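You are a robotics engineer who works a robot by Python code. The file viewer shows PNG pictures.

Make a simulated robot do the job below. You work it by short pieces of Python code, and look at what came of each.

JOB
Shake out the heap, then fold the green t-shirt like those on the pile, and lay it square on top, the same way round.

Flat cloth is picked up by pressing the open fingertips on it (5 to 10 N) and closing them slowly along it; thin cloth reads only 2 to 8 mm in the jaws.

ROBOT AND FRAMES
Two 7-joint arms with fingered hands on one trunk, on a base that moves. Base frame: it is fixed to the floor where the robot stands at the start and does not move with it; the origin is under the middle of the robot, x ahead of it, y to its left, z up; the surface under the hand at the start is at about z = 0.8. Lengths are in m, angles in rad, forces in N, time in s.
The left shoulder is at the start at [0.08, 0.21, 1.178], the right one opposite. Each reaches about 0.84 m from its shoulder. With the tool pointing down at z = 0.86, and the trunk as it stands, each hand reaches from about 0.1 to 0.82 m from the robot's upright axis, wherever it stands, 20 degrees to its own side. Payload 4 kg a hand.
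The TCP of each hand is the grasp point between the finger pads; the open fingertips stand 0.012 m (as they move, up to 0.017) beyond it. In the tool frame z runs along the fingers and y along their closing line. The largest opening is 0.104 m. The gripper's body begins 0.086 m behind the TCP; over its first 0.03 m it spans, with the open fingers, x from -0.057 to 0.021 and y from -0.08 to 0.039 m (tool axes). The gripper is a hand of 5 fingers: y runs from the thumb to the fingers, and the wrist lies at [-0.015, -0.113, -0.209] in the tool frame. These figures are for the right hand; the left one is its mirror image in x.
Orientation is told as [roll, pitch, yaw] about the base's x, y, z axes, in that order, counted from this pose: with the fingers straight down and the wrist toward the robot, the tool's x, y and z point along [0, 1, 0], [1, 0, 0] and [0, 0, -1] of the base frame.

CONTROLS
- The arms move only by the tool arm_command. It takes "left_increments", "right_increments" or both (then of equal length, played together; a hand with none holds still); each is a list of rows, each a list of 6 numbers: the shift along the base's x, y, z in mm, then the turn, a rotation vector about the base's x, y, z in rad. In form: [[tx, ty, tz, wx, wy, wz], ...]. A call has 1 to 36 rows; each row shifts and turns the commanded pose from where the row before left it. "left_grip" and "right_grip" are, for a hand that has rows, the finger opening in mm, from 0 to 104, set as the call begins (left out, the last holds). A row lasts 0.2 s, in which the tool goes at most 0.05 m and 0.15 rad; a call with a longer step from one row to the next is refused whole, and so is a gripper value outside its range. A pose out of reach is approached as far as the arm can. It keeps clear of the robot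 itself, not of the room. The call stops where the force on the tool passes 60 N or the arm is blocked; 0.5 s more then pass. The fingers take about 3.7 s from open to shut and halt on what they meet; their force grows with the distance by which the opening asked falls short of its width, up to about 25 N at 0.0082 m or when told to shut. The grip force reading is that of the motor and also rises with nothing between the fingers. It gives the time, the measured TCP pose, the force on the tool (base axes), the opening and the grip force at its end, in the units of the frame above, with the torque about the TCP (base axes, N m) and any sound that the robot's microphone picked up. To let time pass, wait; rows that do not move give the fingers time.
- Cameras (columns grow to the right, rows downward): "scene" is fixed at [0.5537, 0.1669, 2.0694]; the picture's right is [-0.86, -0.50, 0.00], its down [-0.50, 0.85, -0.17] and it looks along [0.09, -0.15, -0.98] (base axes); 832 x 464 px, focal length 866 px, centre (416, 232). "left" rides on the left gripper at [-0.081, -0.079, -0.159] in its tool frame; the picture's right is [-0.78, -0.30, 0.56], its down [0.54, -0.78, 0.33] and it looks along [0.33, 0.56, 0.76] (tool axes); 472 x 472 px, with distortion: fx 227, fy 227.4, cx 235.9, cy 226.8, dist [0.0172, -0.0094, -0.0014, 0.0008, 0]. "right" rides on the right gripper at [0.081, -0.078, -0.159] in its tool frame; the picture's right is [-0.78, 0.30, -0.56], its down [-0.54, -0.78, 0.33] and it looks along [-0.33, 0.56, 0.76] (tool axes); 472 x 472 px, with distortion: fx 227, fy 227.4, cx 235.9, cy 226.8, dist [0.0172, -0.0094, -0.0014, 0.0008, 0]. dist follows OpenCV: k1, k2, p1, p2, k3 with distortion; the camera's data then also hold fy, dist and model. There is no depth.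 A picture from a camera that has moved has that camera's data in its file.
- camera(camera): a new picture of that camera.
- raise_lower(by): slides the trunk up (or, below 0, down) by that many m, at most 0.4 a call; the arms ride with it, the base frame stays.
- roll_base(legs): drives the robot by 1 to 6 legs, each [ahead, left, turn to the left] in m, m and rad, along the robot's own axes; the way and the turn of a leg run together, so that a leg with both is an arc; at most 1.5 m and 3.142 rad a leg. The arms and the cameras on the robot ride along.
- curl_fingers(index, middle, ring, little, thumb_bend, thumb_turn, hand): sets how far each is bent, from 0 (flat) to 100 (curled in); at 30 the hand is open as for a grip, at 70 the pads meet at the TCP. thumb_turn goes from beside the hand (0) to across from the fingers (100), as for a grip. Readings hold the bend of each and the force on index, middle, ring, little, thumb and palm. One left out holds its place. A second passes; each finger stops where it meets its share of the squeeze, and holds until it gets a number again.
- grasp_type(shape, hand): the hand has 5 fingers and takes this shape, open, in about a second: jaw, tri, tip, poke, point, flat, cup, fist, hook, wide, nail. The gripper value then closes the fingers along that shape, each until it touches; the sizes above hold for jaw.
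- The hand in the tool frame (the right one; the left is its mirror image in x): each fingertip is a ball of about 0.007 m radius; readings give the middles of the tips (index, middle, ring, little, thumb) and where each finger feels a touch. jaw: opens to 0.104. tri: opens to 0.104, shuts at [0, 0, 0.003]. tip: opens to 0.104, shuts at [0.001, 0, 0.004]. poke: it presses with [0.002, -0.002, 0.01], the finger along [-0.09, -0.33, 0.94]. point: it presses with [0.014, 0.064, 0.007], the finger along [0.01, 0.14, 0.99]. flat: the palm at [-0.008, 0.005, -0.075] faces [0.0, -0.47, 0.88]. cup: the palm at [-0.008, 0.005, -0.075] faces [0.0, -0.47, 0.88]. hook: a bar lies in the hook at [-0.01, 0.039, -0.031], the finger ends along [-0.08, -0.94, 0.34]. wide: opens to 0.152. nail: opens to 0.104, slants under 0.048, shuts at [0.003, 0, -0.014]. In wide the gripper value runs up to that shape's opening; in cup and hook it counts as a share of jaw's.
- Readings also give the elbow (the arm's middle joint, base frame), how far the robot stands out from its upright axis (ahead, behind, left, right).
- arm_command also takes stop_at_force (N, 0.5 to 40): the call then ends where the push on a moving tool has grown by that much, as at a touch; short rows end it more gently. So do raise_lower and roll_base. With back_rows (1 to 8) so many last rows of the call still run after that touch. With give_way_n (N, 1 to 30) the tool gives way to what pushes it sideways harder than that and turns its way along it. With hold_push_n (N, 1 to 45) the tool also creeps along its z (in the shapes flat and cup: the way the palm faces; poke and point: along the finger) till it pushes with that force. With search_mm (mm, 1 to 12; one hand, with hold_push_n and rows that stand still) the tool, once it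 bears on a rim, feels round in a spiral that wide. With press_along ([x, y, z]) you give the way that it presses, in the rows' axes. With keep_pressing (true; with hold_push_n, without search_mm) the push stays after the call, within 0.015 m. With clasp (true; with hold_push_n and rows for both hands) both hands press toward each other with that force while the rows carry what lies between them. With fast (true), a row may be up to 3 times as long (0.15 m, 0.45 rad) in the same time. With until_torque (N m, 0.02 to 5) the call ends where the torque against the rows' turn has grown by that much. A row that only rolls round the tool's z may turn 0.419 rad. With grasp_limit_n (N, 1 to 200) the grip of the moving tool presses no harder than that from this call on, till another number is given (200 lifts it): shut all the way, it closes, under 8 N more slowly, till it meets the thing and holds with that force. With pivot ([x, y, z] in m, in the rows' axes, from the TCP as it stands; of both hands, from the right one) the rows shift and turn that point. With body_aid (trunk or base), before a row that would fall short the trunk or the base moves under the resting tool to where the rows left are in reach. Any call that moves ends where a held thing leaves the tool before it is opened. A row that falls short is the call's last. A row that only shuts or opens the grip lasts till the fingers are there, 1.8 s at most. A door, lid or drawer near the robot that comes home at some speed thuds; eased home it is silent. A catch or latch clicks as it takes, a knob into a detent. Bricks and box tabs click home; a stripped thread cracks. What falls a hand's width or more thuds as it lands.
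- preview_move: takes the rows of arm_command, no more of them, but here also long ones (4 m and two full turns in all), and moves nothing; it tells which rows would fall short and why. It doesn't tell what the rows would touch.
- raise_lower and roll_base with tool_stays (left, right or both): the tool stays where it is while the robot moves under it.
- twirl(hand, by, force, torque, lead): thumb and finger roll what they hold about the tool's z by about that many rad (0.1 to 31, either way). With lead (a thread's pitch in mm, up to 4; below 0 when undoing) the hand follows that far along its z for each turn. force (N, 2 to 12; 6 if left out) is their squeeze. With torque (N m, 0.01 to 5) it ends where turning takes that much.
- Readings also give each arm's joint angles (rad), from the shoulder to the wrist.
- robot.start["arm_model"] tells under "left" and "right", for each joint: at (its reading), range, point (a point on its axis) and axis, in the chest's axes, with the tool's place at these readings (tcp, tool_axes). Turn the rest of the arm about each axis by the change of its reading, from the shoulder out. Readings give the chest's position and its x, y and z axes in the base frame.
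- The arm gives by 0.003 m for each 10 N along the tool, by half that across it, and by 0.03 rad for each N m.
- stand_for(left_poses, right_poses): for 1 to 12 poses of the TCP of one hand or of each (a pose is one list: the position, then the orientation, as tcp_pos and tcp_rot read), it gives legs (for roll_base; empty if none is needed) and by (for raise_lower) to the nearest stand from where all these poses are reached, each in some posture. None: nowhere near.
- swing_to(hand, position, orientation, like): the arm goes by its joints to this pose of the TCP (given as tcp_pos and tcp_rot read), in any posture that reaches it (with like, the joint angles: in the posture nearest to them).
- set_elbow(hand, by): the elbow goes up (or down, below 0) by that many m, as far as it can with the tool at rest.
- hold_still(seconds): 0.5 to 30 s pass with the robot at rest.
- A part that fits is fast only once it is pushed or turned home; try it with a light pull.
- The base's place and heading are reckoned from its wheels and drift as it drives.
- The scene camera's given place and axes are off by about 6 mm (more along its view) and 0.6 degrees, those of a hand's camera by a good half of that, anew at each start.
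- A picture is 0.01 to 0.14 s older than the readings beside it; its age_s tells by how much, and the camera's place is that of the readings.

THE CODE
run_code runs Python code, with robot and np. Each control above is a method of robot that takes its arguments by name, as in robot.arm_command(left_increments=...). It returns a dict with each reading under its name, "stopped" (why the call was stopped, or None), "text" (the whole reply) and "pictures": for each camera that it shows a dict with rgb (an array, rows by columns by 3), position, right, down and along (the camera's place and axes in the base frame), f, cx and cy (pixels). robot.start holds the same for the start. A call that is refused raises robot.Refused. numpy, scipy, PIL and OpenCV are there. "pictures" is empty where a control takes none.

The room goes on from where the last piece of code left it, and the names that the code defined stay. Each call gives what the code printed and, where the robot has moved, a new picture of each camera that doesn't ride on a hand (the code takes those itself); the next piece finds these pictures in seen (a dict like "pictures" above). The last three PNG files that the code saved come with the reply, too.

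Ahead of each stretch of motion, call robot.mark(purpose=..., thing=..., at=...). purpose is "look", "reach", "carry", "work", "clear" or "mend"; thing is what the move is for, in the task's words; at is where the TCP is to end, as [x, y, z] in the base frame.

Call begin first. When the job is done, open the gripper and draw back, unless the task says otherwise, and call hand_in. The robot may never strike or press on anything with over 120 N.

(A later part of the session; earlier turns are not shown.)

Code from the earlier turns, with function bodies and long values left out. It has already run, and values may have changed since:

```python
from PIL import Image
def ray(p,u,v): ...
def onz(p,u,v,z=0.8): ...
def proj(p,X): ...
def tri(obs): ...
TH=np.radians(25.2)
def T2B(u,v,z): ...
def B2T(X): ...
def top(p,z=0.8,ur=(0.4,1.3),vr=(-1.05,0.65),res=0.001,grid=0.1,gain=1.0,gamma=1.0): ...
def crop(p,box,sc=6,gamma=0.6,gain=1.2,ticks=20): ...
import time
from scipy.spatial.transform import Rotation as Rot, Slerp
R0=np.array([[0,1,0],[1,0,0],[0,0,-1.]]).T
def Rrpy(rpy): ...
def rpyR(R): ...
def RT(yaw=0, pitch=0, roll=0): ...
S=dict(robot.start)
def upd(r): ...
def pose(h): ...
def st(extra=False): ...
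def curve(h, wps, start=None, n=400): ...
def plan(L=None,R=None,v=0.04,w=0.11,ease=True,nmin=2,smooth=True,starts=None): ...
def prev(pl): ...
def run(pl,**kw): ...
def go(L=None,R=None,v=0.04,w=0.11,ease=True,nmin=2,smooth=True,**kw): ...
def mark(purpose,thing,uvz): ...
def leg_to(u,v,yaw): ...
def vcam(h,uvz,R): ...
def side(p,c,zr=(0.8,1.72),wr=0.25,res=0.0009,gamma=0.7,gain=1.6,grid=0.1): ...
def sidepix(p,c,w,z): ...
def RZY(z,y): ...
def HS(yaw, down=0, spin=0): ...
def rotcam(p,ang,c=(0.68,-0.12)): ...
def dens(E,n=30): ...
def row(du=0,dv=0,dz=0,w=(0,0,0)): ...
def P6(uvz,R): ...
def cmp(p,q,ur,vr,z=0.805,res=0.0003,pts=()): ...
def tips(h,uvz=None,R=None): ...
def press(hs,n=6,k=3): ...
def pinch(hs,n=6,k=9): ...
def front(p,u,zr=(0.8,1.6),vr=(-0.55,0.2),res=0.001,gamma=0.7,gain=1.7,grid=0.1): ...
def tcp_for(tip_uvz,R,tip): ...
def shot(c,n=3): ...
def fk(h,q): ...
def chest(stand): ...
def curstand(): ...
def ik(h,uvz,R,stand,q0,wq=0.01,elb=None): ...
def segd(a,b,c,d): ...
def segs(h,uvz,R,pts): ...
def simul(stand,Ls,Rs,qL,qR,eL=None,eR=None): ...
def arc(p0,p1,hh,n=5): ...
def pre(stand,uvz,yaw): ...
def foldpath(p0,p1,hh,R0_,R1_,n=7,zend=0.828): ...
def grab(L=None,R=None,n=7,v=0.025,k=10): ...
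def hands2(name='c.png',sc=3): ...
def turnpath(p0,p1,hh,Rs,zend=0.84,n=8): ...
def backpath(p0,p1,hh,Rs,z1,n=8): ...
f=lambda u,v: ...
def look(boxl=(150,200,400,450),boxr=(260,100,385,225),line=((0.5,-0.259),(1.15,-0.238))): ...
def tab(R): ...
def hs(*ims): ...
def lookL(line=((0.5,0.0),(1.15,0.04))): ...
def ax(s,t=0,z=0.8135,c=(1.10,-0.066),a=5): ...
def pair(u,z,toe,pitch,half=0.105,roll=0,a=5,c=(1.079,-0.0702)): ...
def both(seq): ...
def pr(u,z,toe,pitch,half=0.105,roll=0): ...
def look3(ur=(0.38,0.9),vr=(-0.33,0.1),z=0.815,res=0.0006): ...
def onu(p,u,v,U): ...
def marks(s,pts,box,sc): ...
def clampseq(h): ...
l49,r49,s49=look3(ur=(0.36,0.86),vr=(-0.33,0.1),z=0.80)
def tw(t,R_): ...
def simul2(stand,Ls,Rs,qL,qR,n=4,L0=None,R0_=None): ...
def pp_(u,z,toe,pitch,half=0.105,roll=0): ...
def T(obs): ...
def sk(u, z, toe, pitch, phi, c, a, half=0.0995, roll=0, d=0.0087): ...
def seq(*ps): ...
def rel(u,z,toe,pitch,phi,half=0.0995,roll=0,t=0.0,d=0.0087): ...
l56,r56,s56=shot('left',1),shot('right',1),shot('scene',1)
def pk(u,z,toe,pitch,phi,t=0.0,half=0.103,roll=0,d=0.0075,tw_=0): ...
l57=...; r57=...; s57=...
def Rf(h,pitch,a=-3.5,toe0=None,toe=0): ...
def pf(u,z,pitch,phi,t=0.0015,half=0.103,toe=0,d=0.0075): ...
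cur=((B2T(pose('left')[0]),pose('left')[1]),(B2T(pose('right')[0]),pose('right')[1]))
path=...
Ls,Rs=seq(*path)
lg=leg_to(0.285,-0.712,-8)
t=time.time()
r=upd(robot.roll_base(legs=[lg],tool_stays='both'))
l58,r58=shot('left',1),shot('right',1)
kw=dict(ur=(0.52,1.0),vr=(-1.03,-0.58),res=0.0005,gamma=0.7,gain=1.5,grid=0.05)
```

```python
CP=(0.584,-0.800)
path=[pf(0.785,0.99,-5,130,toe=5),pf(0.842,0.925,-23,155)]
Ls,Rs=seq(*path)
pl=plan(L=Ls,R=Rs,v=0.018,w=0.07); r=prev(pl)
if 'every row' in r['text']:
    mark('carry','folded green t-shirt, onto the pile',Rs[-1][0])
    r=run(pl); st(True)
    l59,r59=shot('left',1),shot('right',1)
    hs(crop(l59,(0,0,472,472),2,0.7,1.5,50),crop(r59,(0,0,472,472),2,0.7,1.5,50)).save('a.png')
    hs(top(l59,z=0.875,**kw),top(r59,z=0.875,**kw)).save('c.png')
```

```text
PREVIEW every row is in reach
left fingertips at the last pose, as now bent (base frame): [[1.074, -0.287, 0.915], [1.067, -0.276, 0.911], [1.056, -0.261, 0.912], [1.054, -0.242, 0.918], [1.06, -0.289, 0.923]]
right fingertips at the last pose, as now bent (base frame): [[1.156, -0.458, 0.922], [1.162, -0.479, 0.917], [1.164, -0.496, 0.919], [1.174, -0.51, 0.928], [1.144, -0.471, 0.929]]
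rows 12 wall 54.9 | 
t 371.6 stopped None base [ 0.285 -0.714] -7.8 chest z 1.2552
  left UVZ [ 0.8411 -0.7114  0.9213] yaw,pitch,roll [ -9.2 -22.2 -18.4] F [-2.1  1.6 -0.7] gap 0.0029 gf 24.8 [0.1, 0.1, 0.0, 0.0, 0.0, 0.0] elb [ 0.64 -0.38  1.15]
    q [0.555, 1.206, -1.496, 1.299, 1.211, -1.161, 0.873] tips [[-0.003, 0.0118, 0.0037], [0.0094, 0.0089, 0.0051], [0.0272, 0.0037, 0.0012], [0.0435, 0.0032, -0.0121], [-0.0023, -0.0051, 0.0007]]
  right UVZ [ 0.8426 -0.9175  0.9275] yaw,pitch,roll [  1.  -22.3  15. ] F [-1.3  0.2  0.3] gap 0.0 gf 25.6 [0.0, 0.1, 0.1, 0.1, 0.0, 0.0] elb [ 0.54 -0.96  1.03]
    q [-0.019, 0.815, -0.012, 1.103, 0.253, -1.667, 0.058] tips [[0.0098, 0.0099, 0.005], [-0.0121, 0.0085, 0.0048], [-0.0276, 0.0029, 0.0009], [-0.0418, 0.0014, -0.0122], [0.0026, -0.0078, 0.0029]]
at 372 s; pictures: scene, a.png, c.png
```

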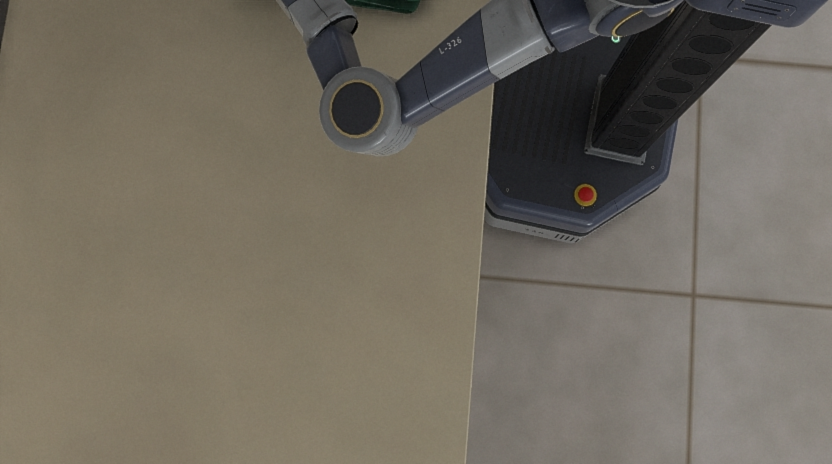

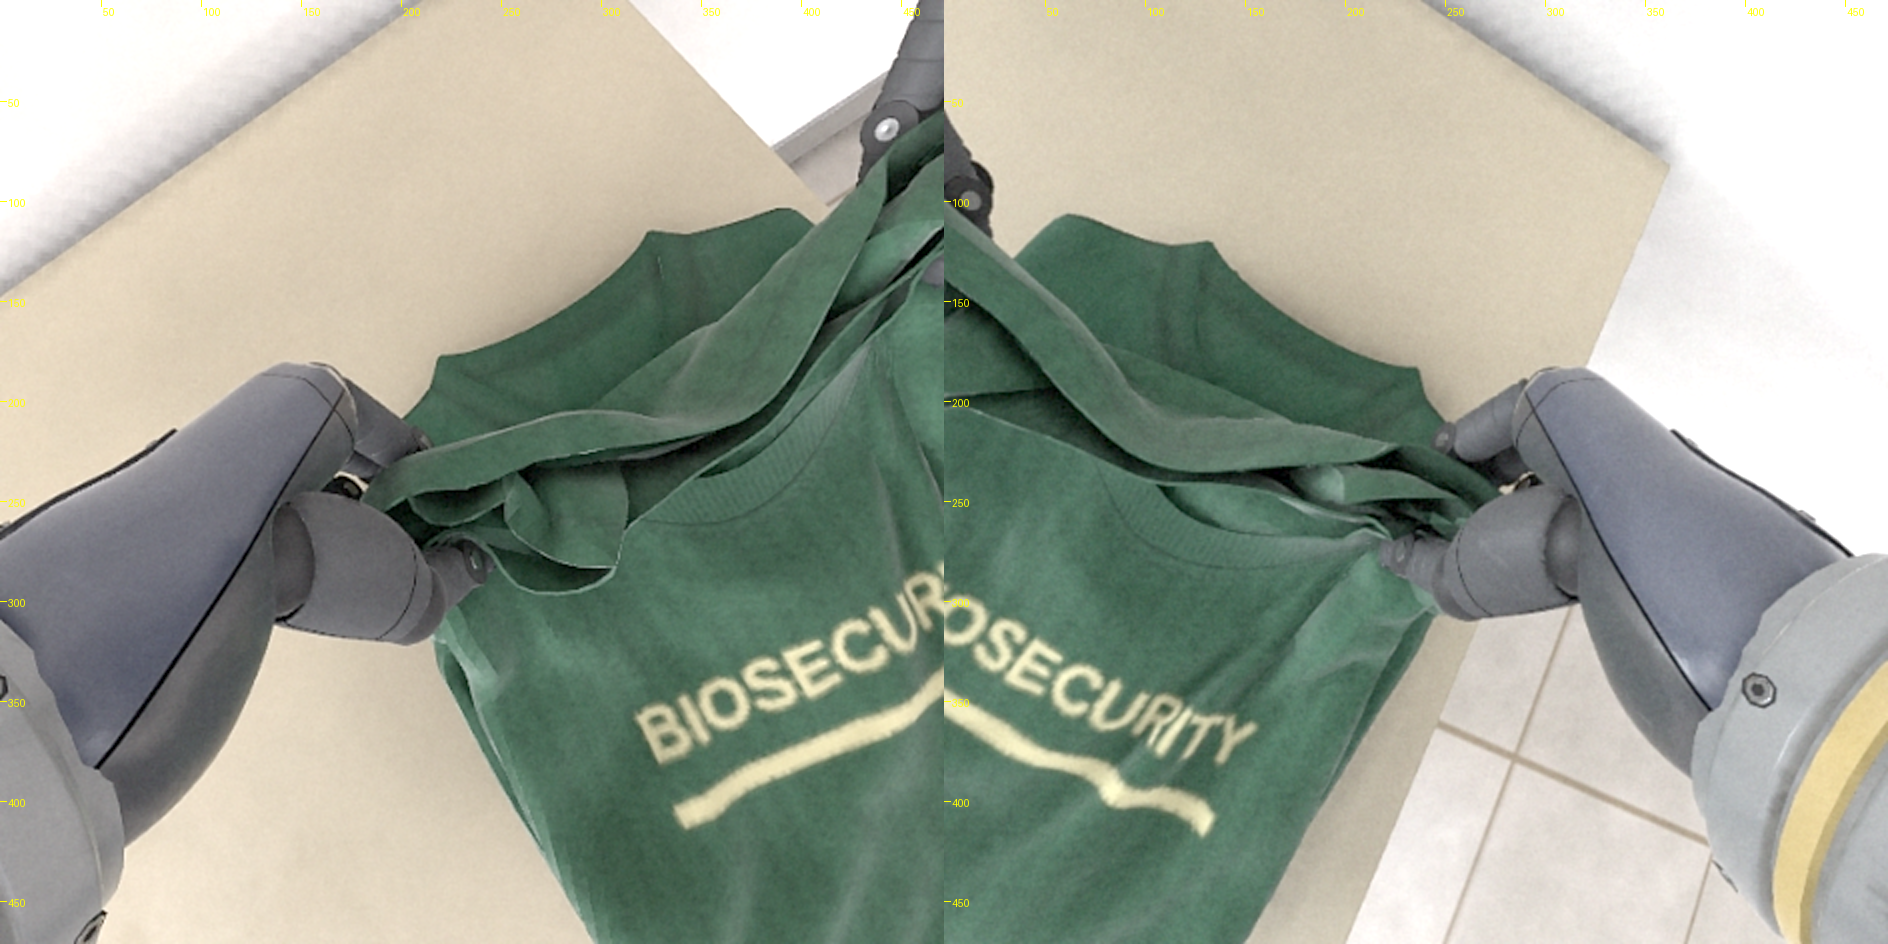

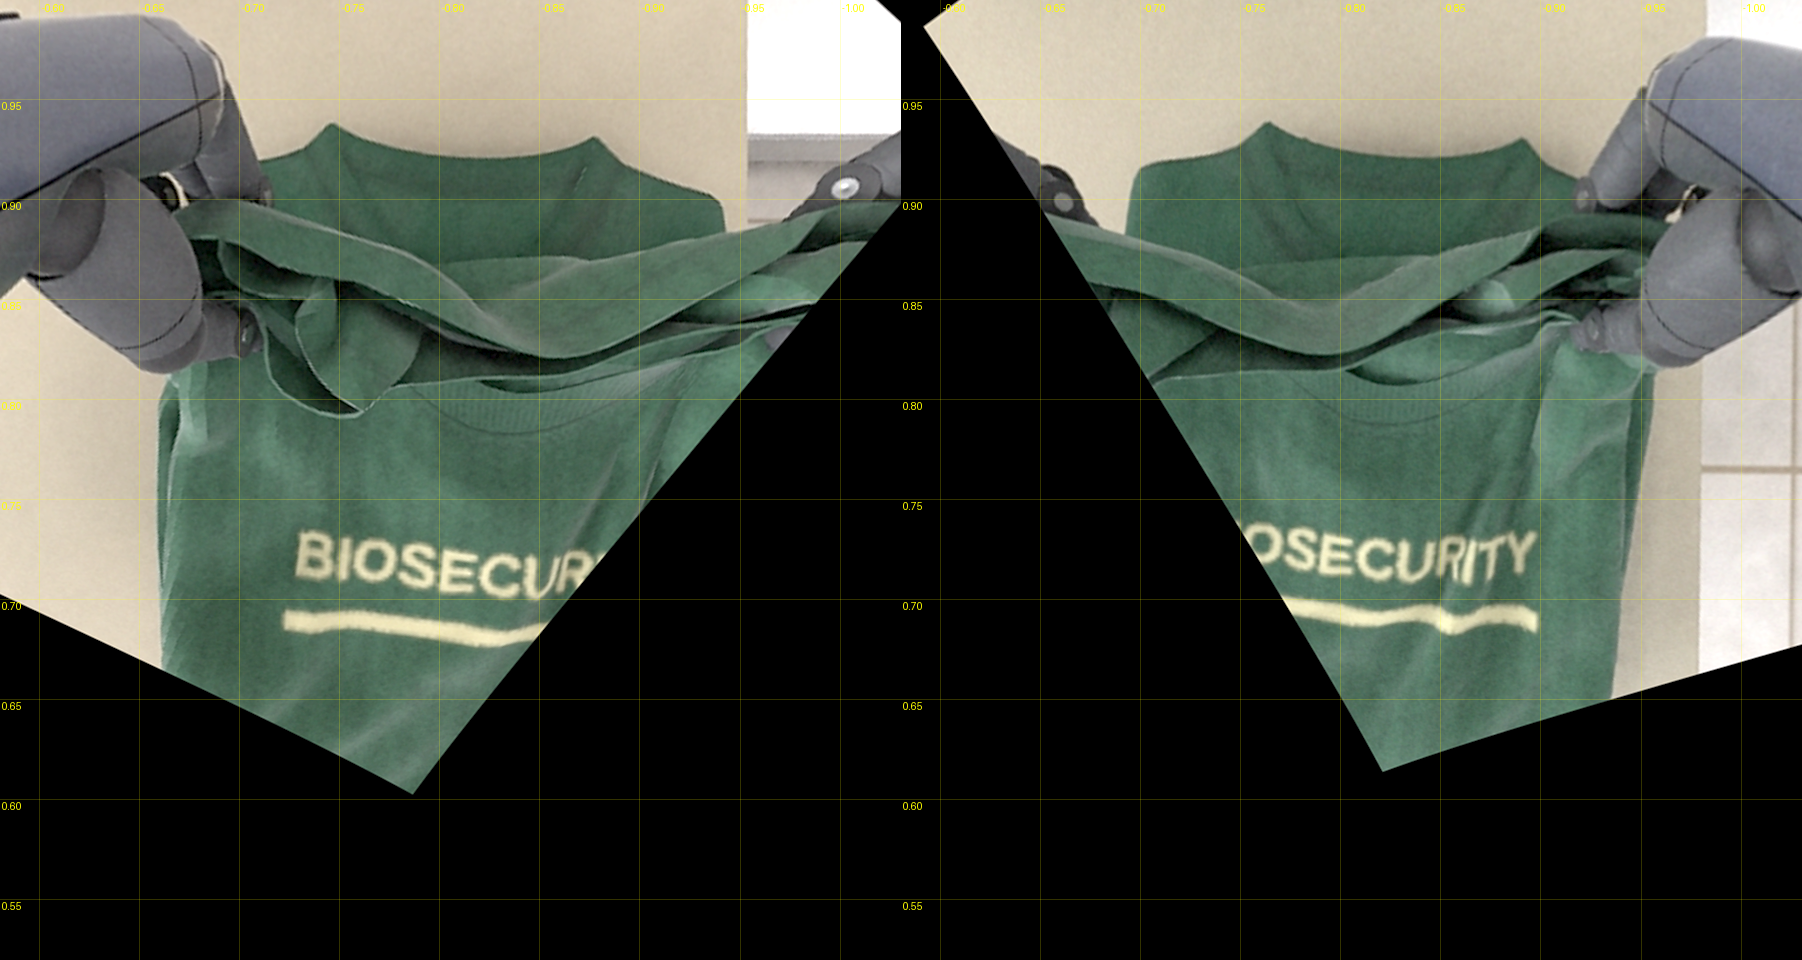

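```python
print('pile neck'); T([(l59,219,177),(r59,133,121)]); T([(l59,324,115),(r59,236,183)])
print('pile corners'); print(np.round(B2T(onz(l59,393,104,0.855)),3),np.round(B2T(onz(r59,60,107,0.855)),3))
hs(crop(l59,(300,220,472,430),5,0.7,1.5,10),crop(r59,(0,220,172,430),5,0.7,1.5,10)).save('a.png')
hs(crop(l58,(280,180,472,472),4,0.7,1.5,10),crop(r58,(0,180,192,472),4,0.7,1.5,10)).save('c.png')
s59=shot('scene',4)
Image.fromarray(np.vstack([np.array(crop(s49,(350,0,470,30),10,0.8,1.9,20)),np.array(crop(s57,(350,0,470,30),10,0.8,1.9,20)),np.array(crop(s59,(350,0,470,30),10,0.8,1.9,20))])).save('b.png')
```

```text
pile neck
[ 0.954 -0.747  0.841] [array([0.4, 0.5]), array([ 0.2, -0.7])]
[ 0.941 -0.891  0.851] [array([0.2, 0.3]), array([ 0.1, -0.3])]
pile corners
[ 0.906 -0.955  0.855] [ 0.921 -0.684  0.855]
at 372 s; pictures: a.png, c.png, b.png
```

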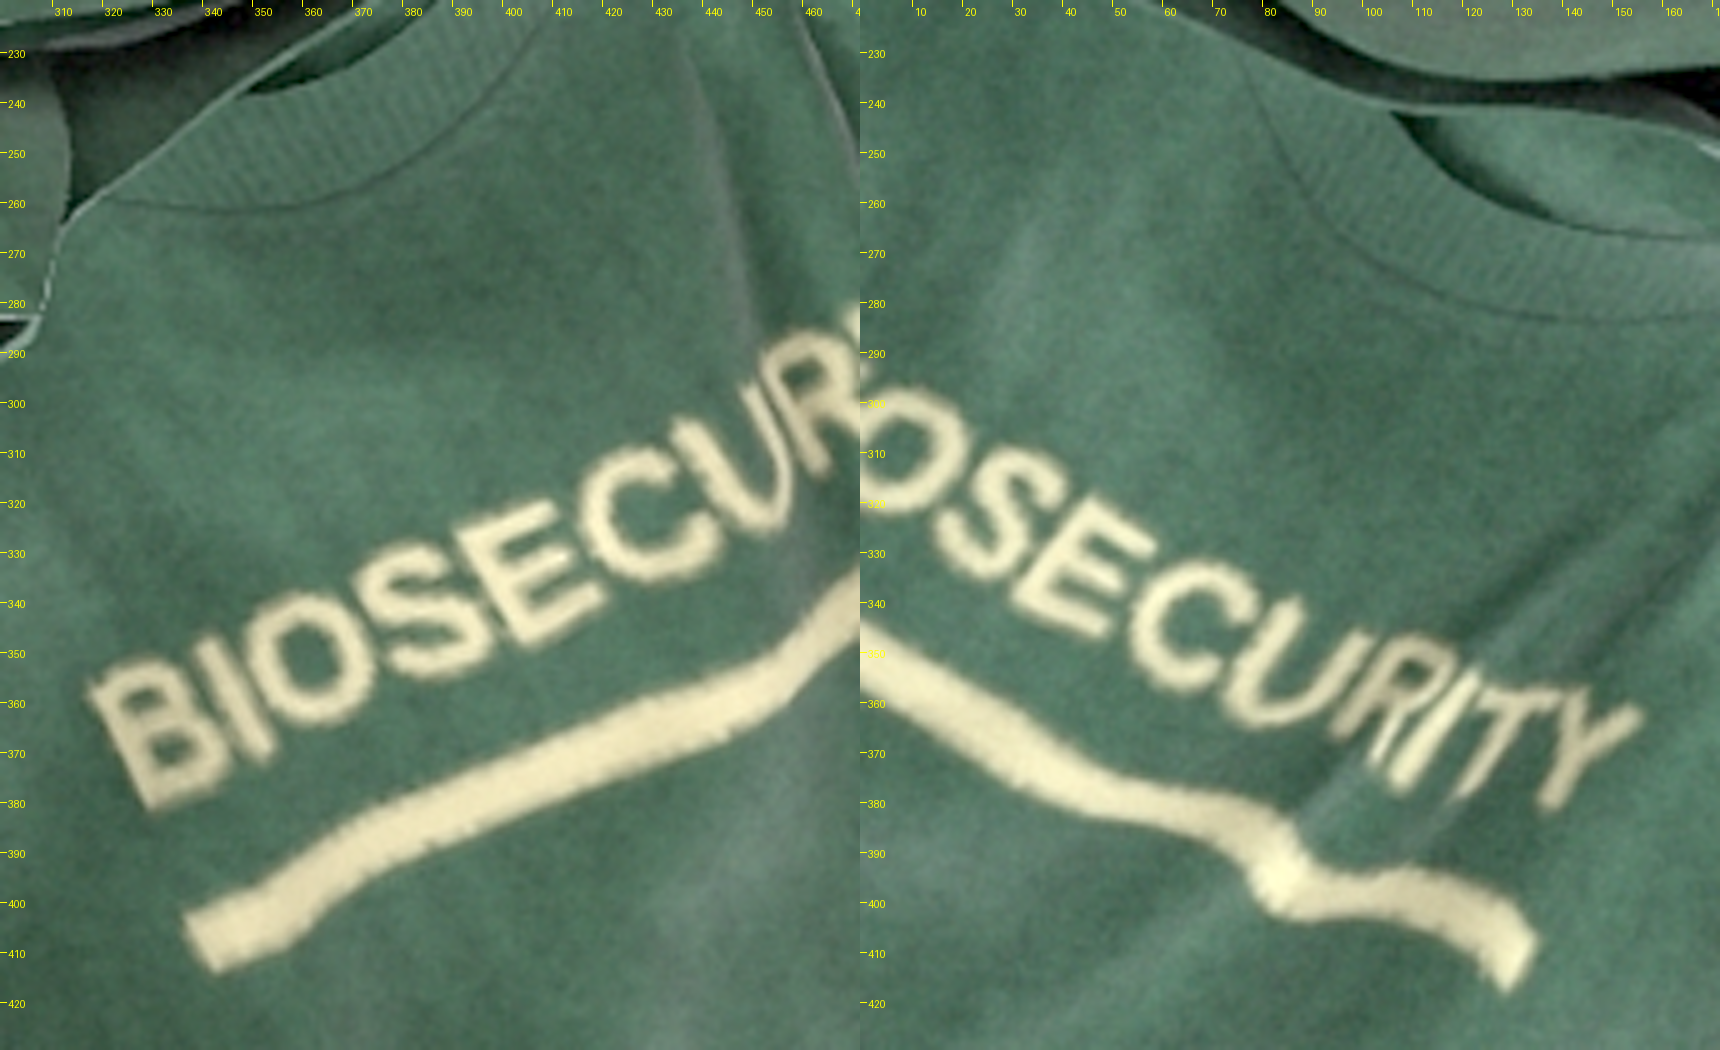

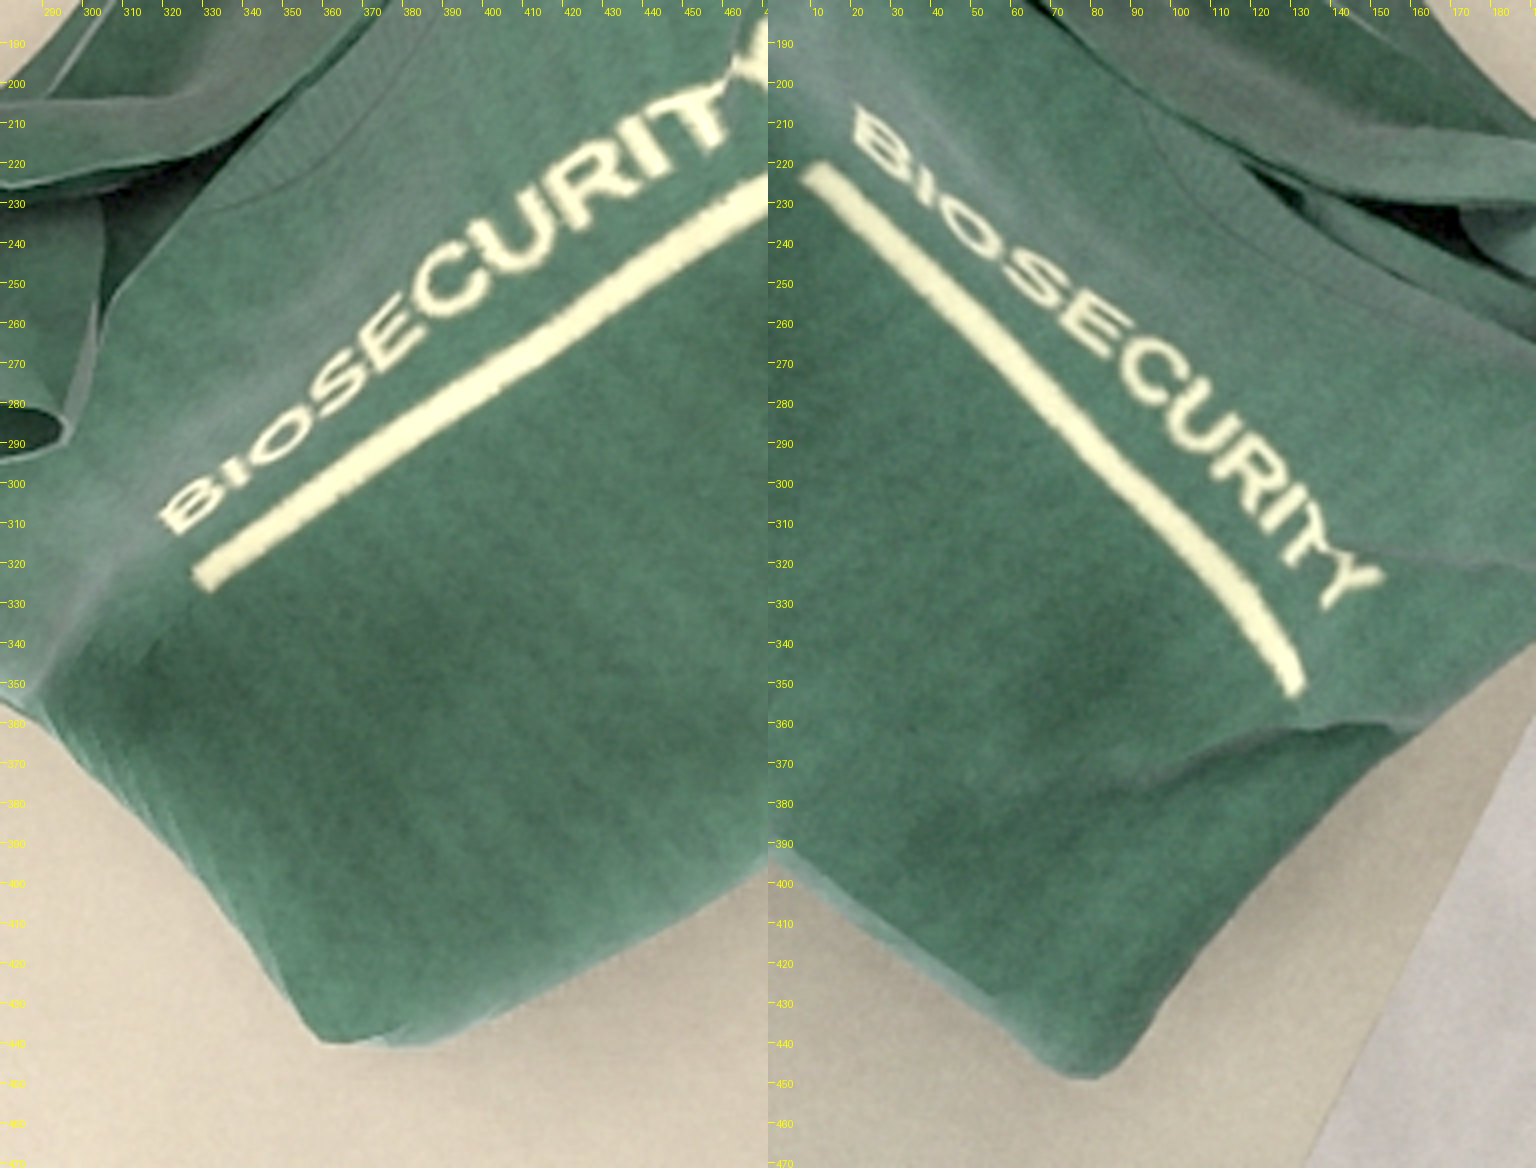

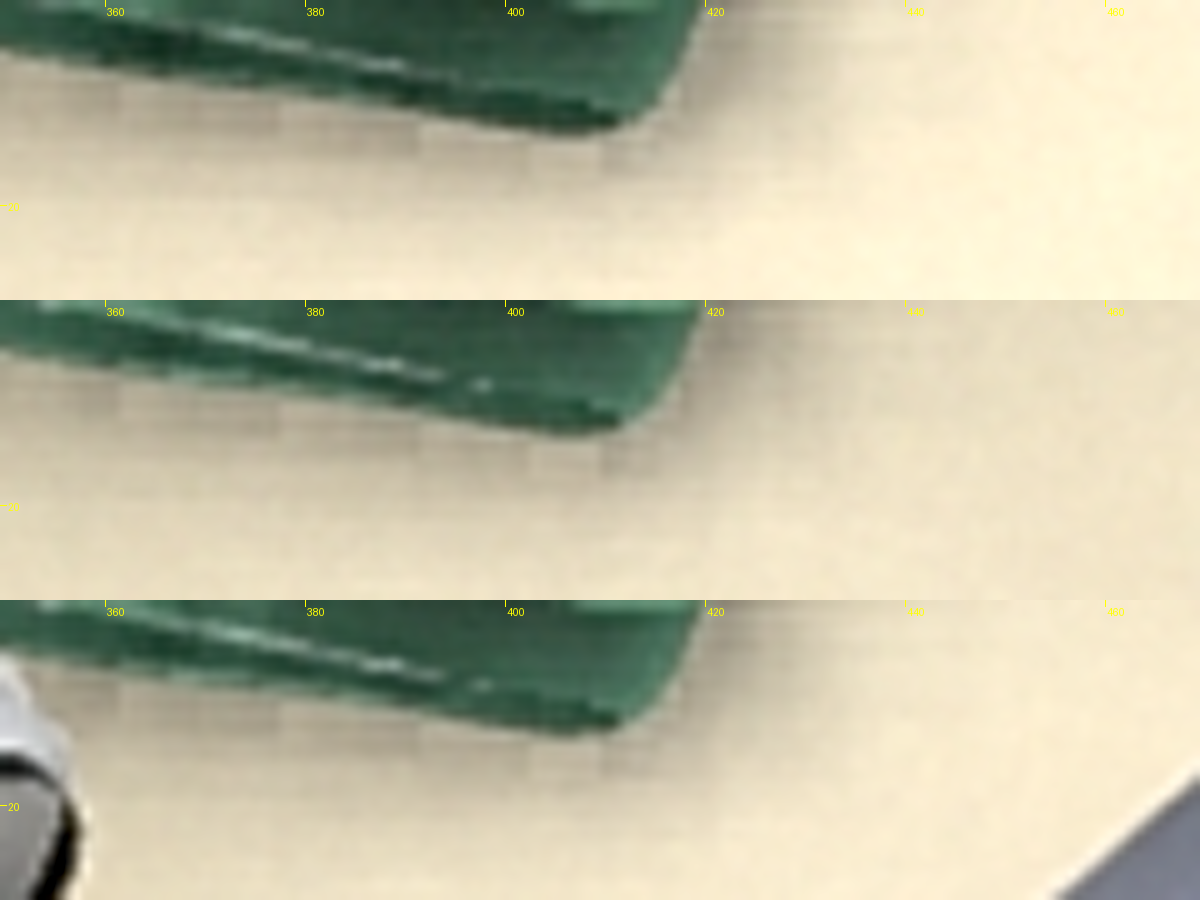

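```python
print('now'); T([(l59,405,349),(r59,30,340)]); T([(l59,390,325),(r59,46,318)]); T([(l59,436,303),(r59,86,339)]); T([(l59,463,314),(r59,95,367)])
print('before'); T([(l58,328,323),(r58,12,219)]);T([(l58,331,327),(r58,7,224)]); T([(l58,324,313),(r58,20,215)]); T([(l58,398,235),(r58,108,274)]); T([(l58,425,236),(r58,110,299)])
print('hang'); T([(l56,326,329),(r56,12,232)])
for c,p in (('l',l59),('r',r59)): print(c,np.round(B2T(p['position']),3))
```

```text
now
[ 0.718 -0.795  0.892] [array([-4. , -4.8]), array([-4.2,  4.9])]
[ 0.738 -0.797  0.892] [array([-3.2, -3.9]), array([-3.3,  4. ])]
[ 0.737 -0.835  0.899] [array([-3.8, -3.7]), array([-2.9,  4.2])]
[ 0.716 -0.851  0.889] [array([-3.9, -3.6]), array([-2.7,  4.2])]
before
[ 0.686 -0.722  0.917] [array([-2.8, -3.1]), array([-3.9,  2.5])]
[ 0.682 -0.72   0.911] [array([-2.3, -2.4]), array([-3.1,  2. ])]
[ 0.691 -0.726  0.927] [array([-2.1, -2.1]), array([-2.7,  1.9])]
[ 0.689 -0.831  0.949] [array([-2.6, -1.7]), array([-2.,  2.])]
[ 0.677 -0.849  0.931] [array([-2.2, -1.3]), array([-1.5,  1.6])]
hang
[ 0.563 -0.717  1.08 ] [array([-2. , -2.3]), array([-2.7,  1.9])]
l [ 0.831 -0.738  1.114]
r [ 0.836 -0.881  1.118]
at 372 s; pictures: none, as the robot has not moved
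```

```python
Ls,Rs=seq(pf(0.862,0.893,-32,175,t=-0.001))
pl=plan(L=Ls,R=Rs,v=0.012,w=0.06)
full=plan(L=Ls+seq(pf(0.882,0.897,-28,180,t=-0.001),pf(0.955,0.885,-10,180,t=-0.001))[0],R=Rs+seq(pf(0.882,0.897,-28,180,t=-0.001),pf(0.955,0.885,-10,180,t=-0.001))[1],v=0.015,w=0.06); r=prev(full)
if 'every row' in r['text']:
    mark('carry','folded green t-shirt, onto the pile',Rs[-1][0])
    r=run(pl); st(True)
    print(np.round(tips('left'),3)); print(np.round(tips('right'),3))
    l60,r60=shot('left',1),shot('right',1)
    hs(crop(l60,(0,0,472,472),2,0.7,1.5,50),crop(r60,(0,0,472,472),2,0.7,1.5,50)).save('a.png')
    hs(top(l60,z=0.875,**kw),top(r60,z=0.875,**kw)).save('c.png')
```

```text
PREVIEW every row is in reach
left fingertips at the last pose, as now bent (base frame): [[1.181, -0.246, 0.881], [1.175, -0.235, 0.876], [1.164, -0.22, 0.876], [1.16, -0.202, 0.884], [1.166, -0.249, 0.886]]
right fingertips at the last pose, as now bent (base frame): [[1.264, -0.418, 0.881], [1.27, -0.438, 0.876], [1.272, -0.456, 0.877], [1.281, -0.47, 0.886], [1.251, -0.432, 0.885]]
rows 5 wall 25.9 | 
t 373.5 stopped None base [ 0.285 -0.714] -7.8 chest z 1.2552
  left UVZ [ 0.8604 -0.7149  0.8928] yaw,pitch,roll [ -9.3 -31.  -19.3] F [-2.1  3.7  0.9] gap 0.0029 gf 24.8 [0.1, 0.0, 0.0, 0.0, 0.1, 0.0] elb [ 0.66 -0.42  1.14]
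    q [0.401, 1.192, -1.433, 0.97, 1.353, -1.218, 0.691] tips [[-0.003, 0.0118, 0.0037], [0.0094, 0.0089, 0.0051], [0.0272, 0.0037, 0.0012], [0.0435, 0.0032, -0.0121], [-0.0023, -0.0051, 0.0007]]
  right UVZ [ 0.863  -0.9214  0.8943] yaw,pitch,roll [  1.6 -31.6  15.9] F [-1.  -1.4  3.6] gap 0.0 gf 25.2 [0.1, 0.1, 0.1, 0.0, 0.1, 0.1] elb [ 0.57 -0.96  1.08]
    q [-0.021, 0.997, -0.016, 0.668, 0.248, -1.58, 0.031] tips [[0.0098, 0.0099, 0.005], [-0.0121, 0.0085, 0.0048], [-0.0276, 0.0029, 0.0009], [-0.0418, 0.0014, -0.0122], [0.0026, -0.0078, 0.0029]]
[[ 0.868 -0.72   0.885]
 [ 0.865 -0.708  0.881]
 [ 0.862 -0.69   0.882]
 [ 0.869 -0.671  0.889]
 [ 0.856 -0.717  0.896]]
[[ 0.87  -0.91   0.887]
 [ 0.866 -0.932  0.883]
 [ 0.862 -0.948  0.886]
 [ 0.866 -0.965  0.894]
 [ 0.855 -0.918  0.897]]
at 374 s; pictures: scene, a.png, c.png
```

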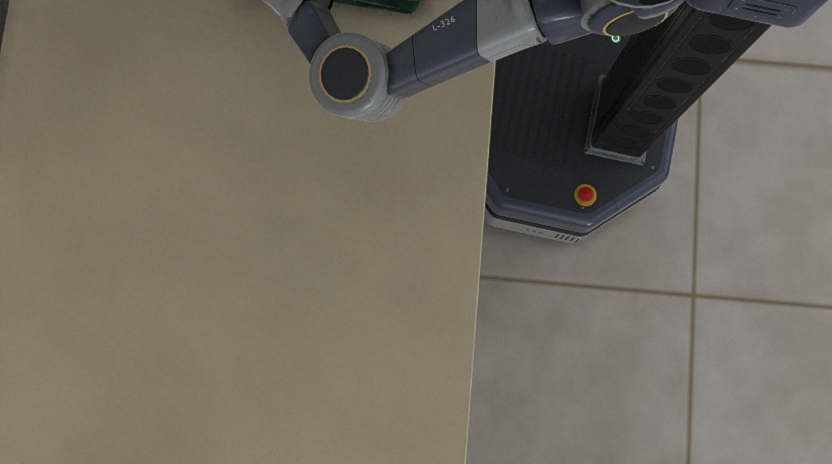

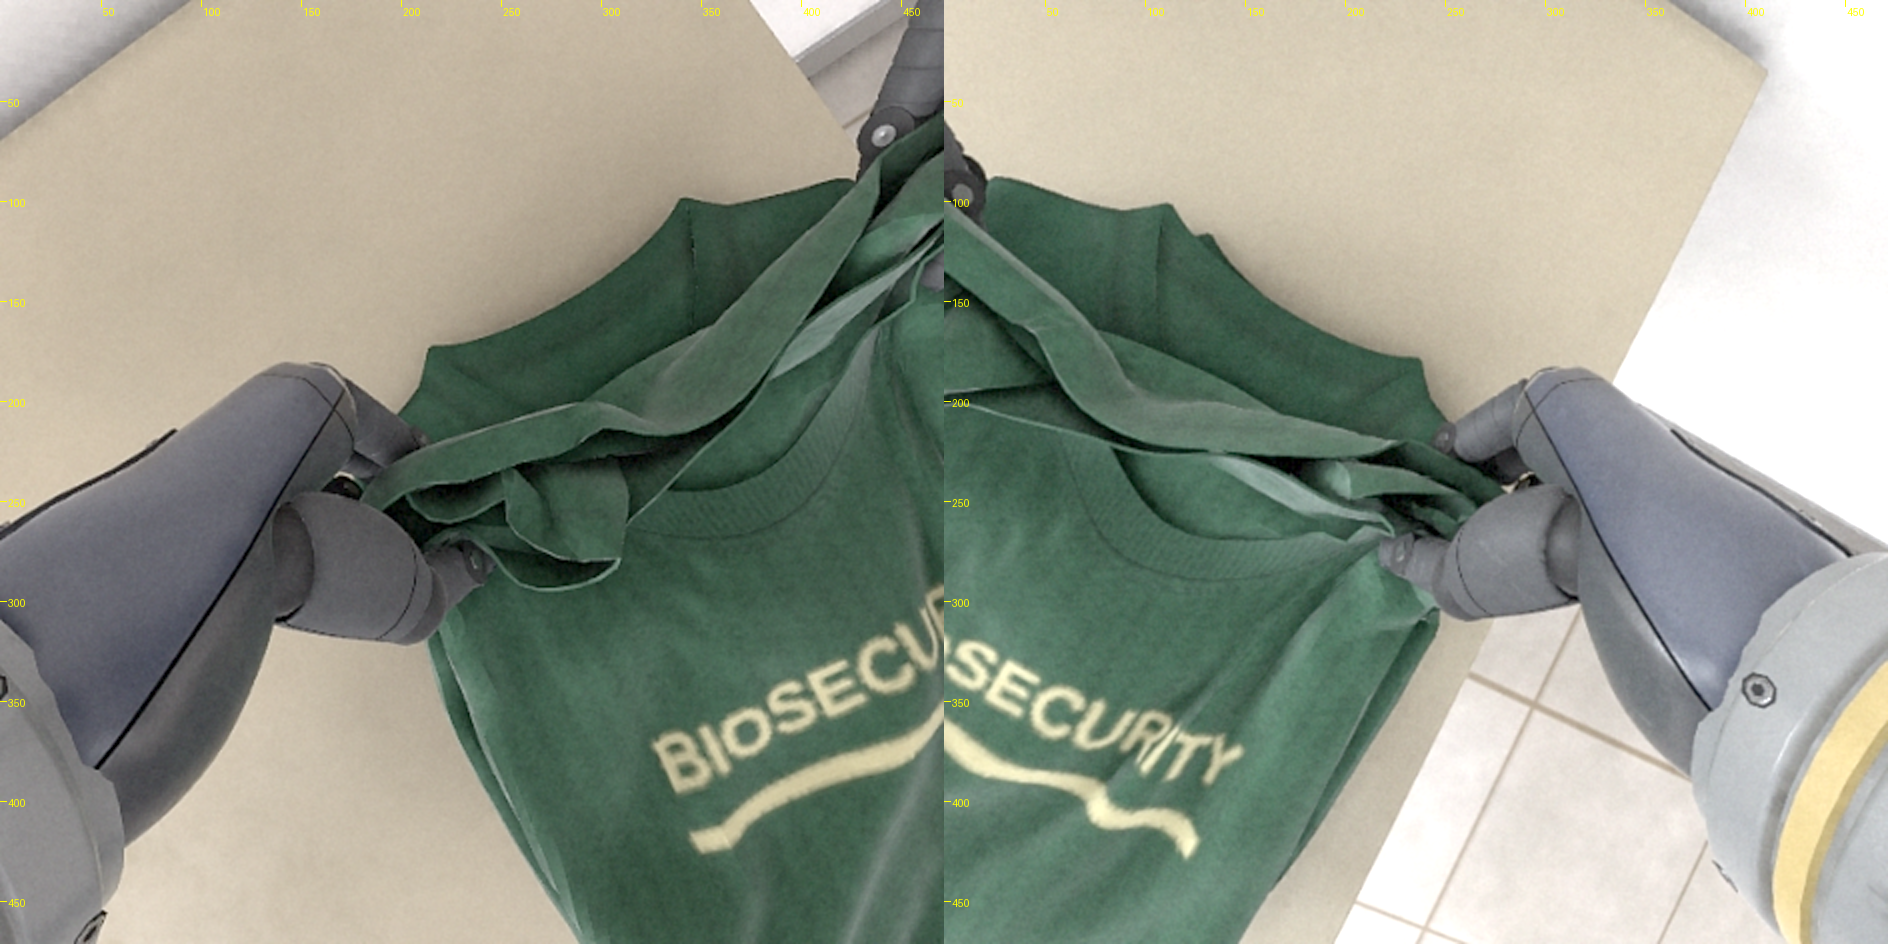

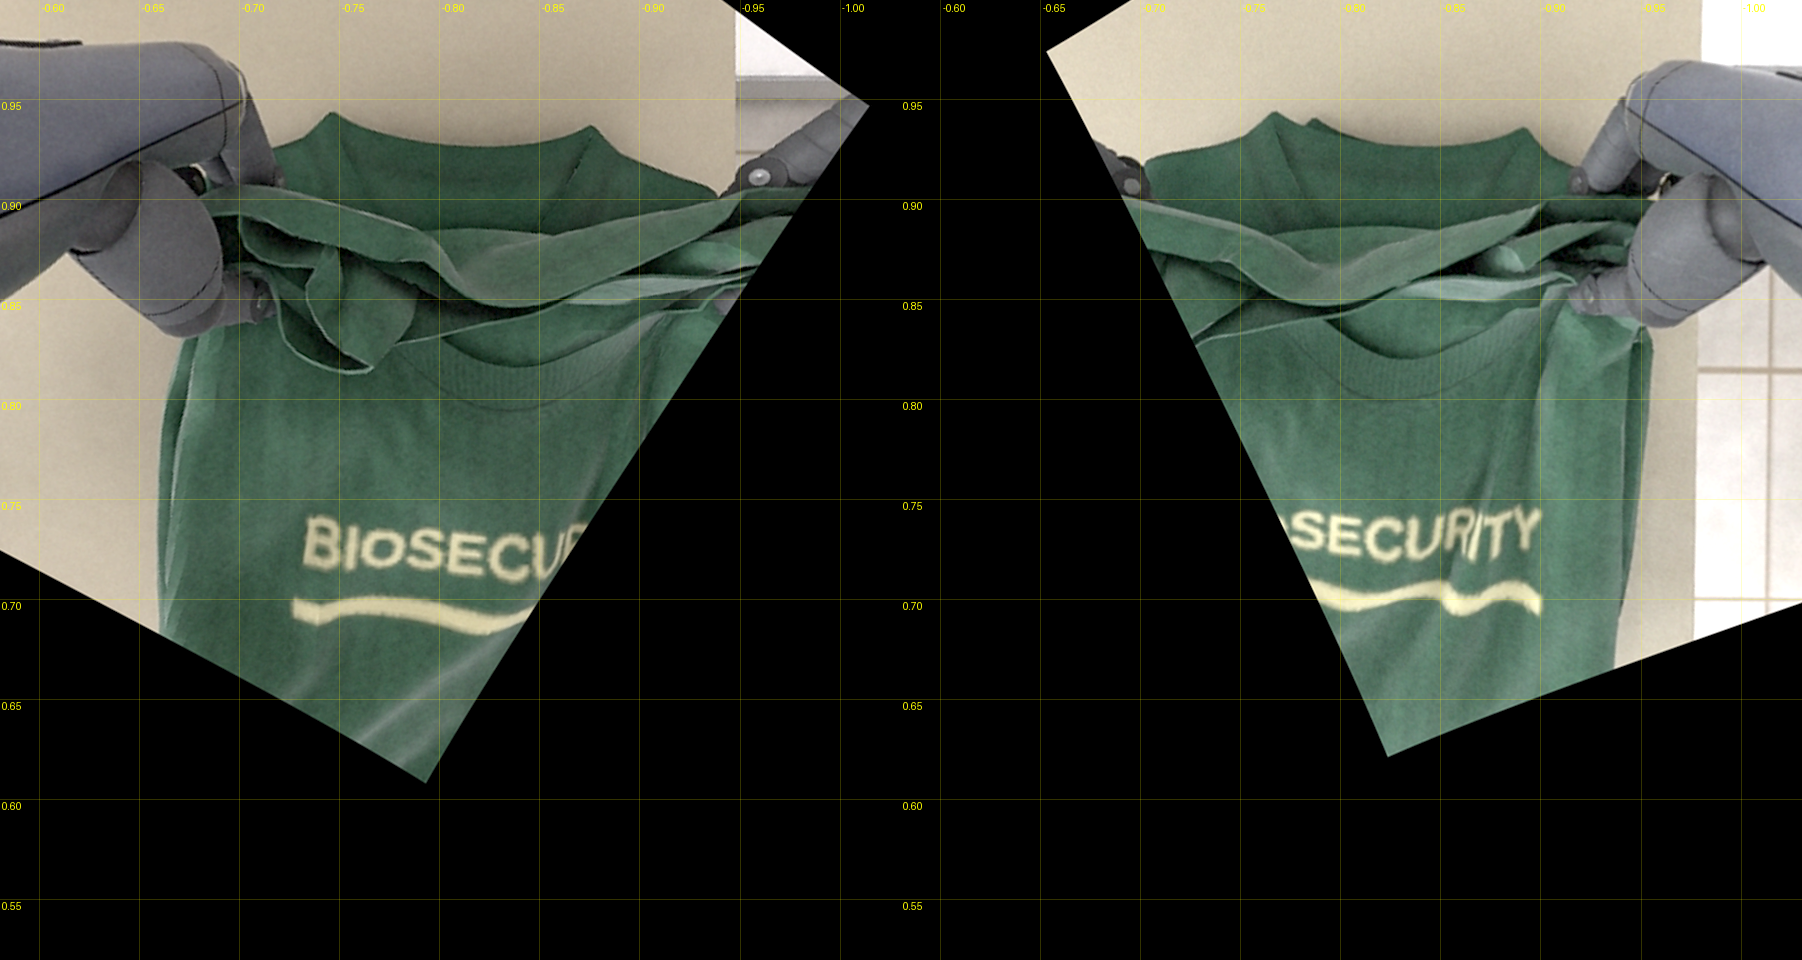

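```python
Ls,Rs=seq(pf(0.884,0.897,-28,180,t=-0.001))
pl=plan(L=Ls,R=Rs,v=0.012,w=0.06,nmin=5,ease=False)
mark('clear','folded green t-shirt',Rs[-1][0])
r=run(pl,left_grip=40,right_grip=40); st(True)
print(np.round(tips('left'),3)); print(np.round(tips('right'),3))
l61,r61=shot('left',1),shot('right',1)
hs(crop(l61,(0,0,472,472),2,0.7,1.5,50),crop(r61,(0,0,472,472),2,0.7,1.5,50)).save('a.png')
hs(top(l61,z=0.875,**kw),top(r61,z=0.875,**kw)).save('c.png')
```

```text
rows 5 wall 19.2 | 
t 375.0 stopped None base [ 0.285 -0.714] -7.8 chest z 1.2555
  left UVZ [ 0.883  -0.7159  0.8968] yaw,pitch,roll [ -9.5 -27.4 -18.9] F [-1.4  1.  -2. ] gap 0.0403 gf 0.0 [0.1, 0.1, 0.2, 0.0, 0.1, 0.1] elb [ 0.66 -0.43  1.15]
    q [0.38, 1.216, -1.442, 0.925, 1.354, -1.162, 0.656] tips [[-0.0058, 0.0269, 0.0041], [0.0107, 0.0268, 0.004], [0.0265, 0.0268, -0.0005], [0.0423, 0.03, -0.012], [-0.0004, -0.0286, 0.0035]]
  right UVZ [ 0.8862 -0.9226  0.8961] yaw,pitch,roll [  1.6 -27.3  15.7] F [-0.4 -2.  -0.1] gap 0.0403 gf 0.0 [0.0, 0.0, 0.1, 0.1, 0.0, 0.0] elb [ 0.58 -0.96  1.08]
    q [-0.023, 1.025, -0.012, 0.625, 0.253, -1.491, 0.009] tips [[0.0054, 0.0274, 0.0043], [-0.0107, 0.0267, 0.0037], [-0.027, 0.0279, -0.0004], [-0.0425, 0.0304, -0.0122], [-0.0002, -0.0282, 0.0032]]
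[[ 0.905 -0.726  0.883]
 [ 0.905 -0.711  0.878]
 [ 0.907 -0.694  0.877]
 [ 0.915 -0.677  0.881]
 [ 0.856 -0.713  0.907]]
[[ 0.909 -0.916  0.881]
 [ 0.907 -0.931  0.878]
 [ 0.909 -0.948  0.877]
 [ 0.915 -0.966  0.882]
 [ 0.86  -0.923  0.906]]
at 375 s; pictures: scene, a.png, c.png
```

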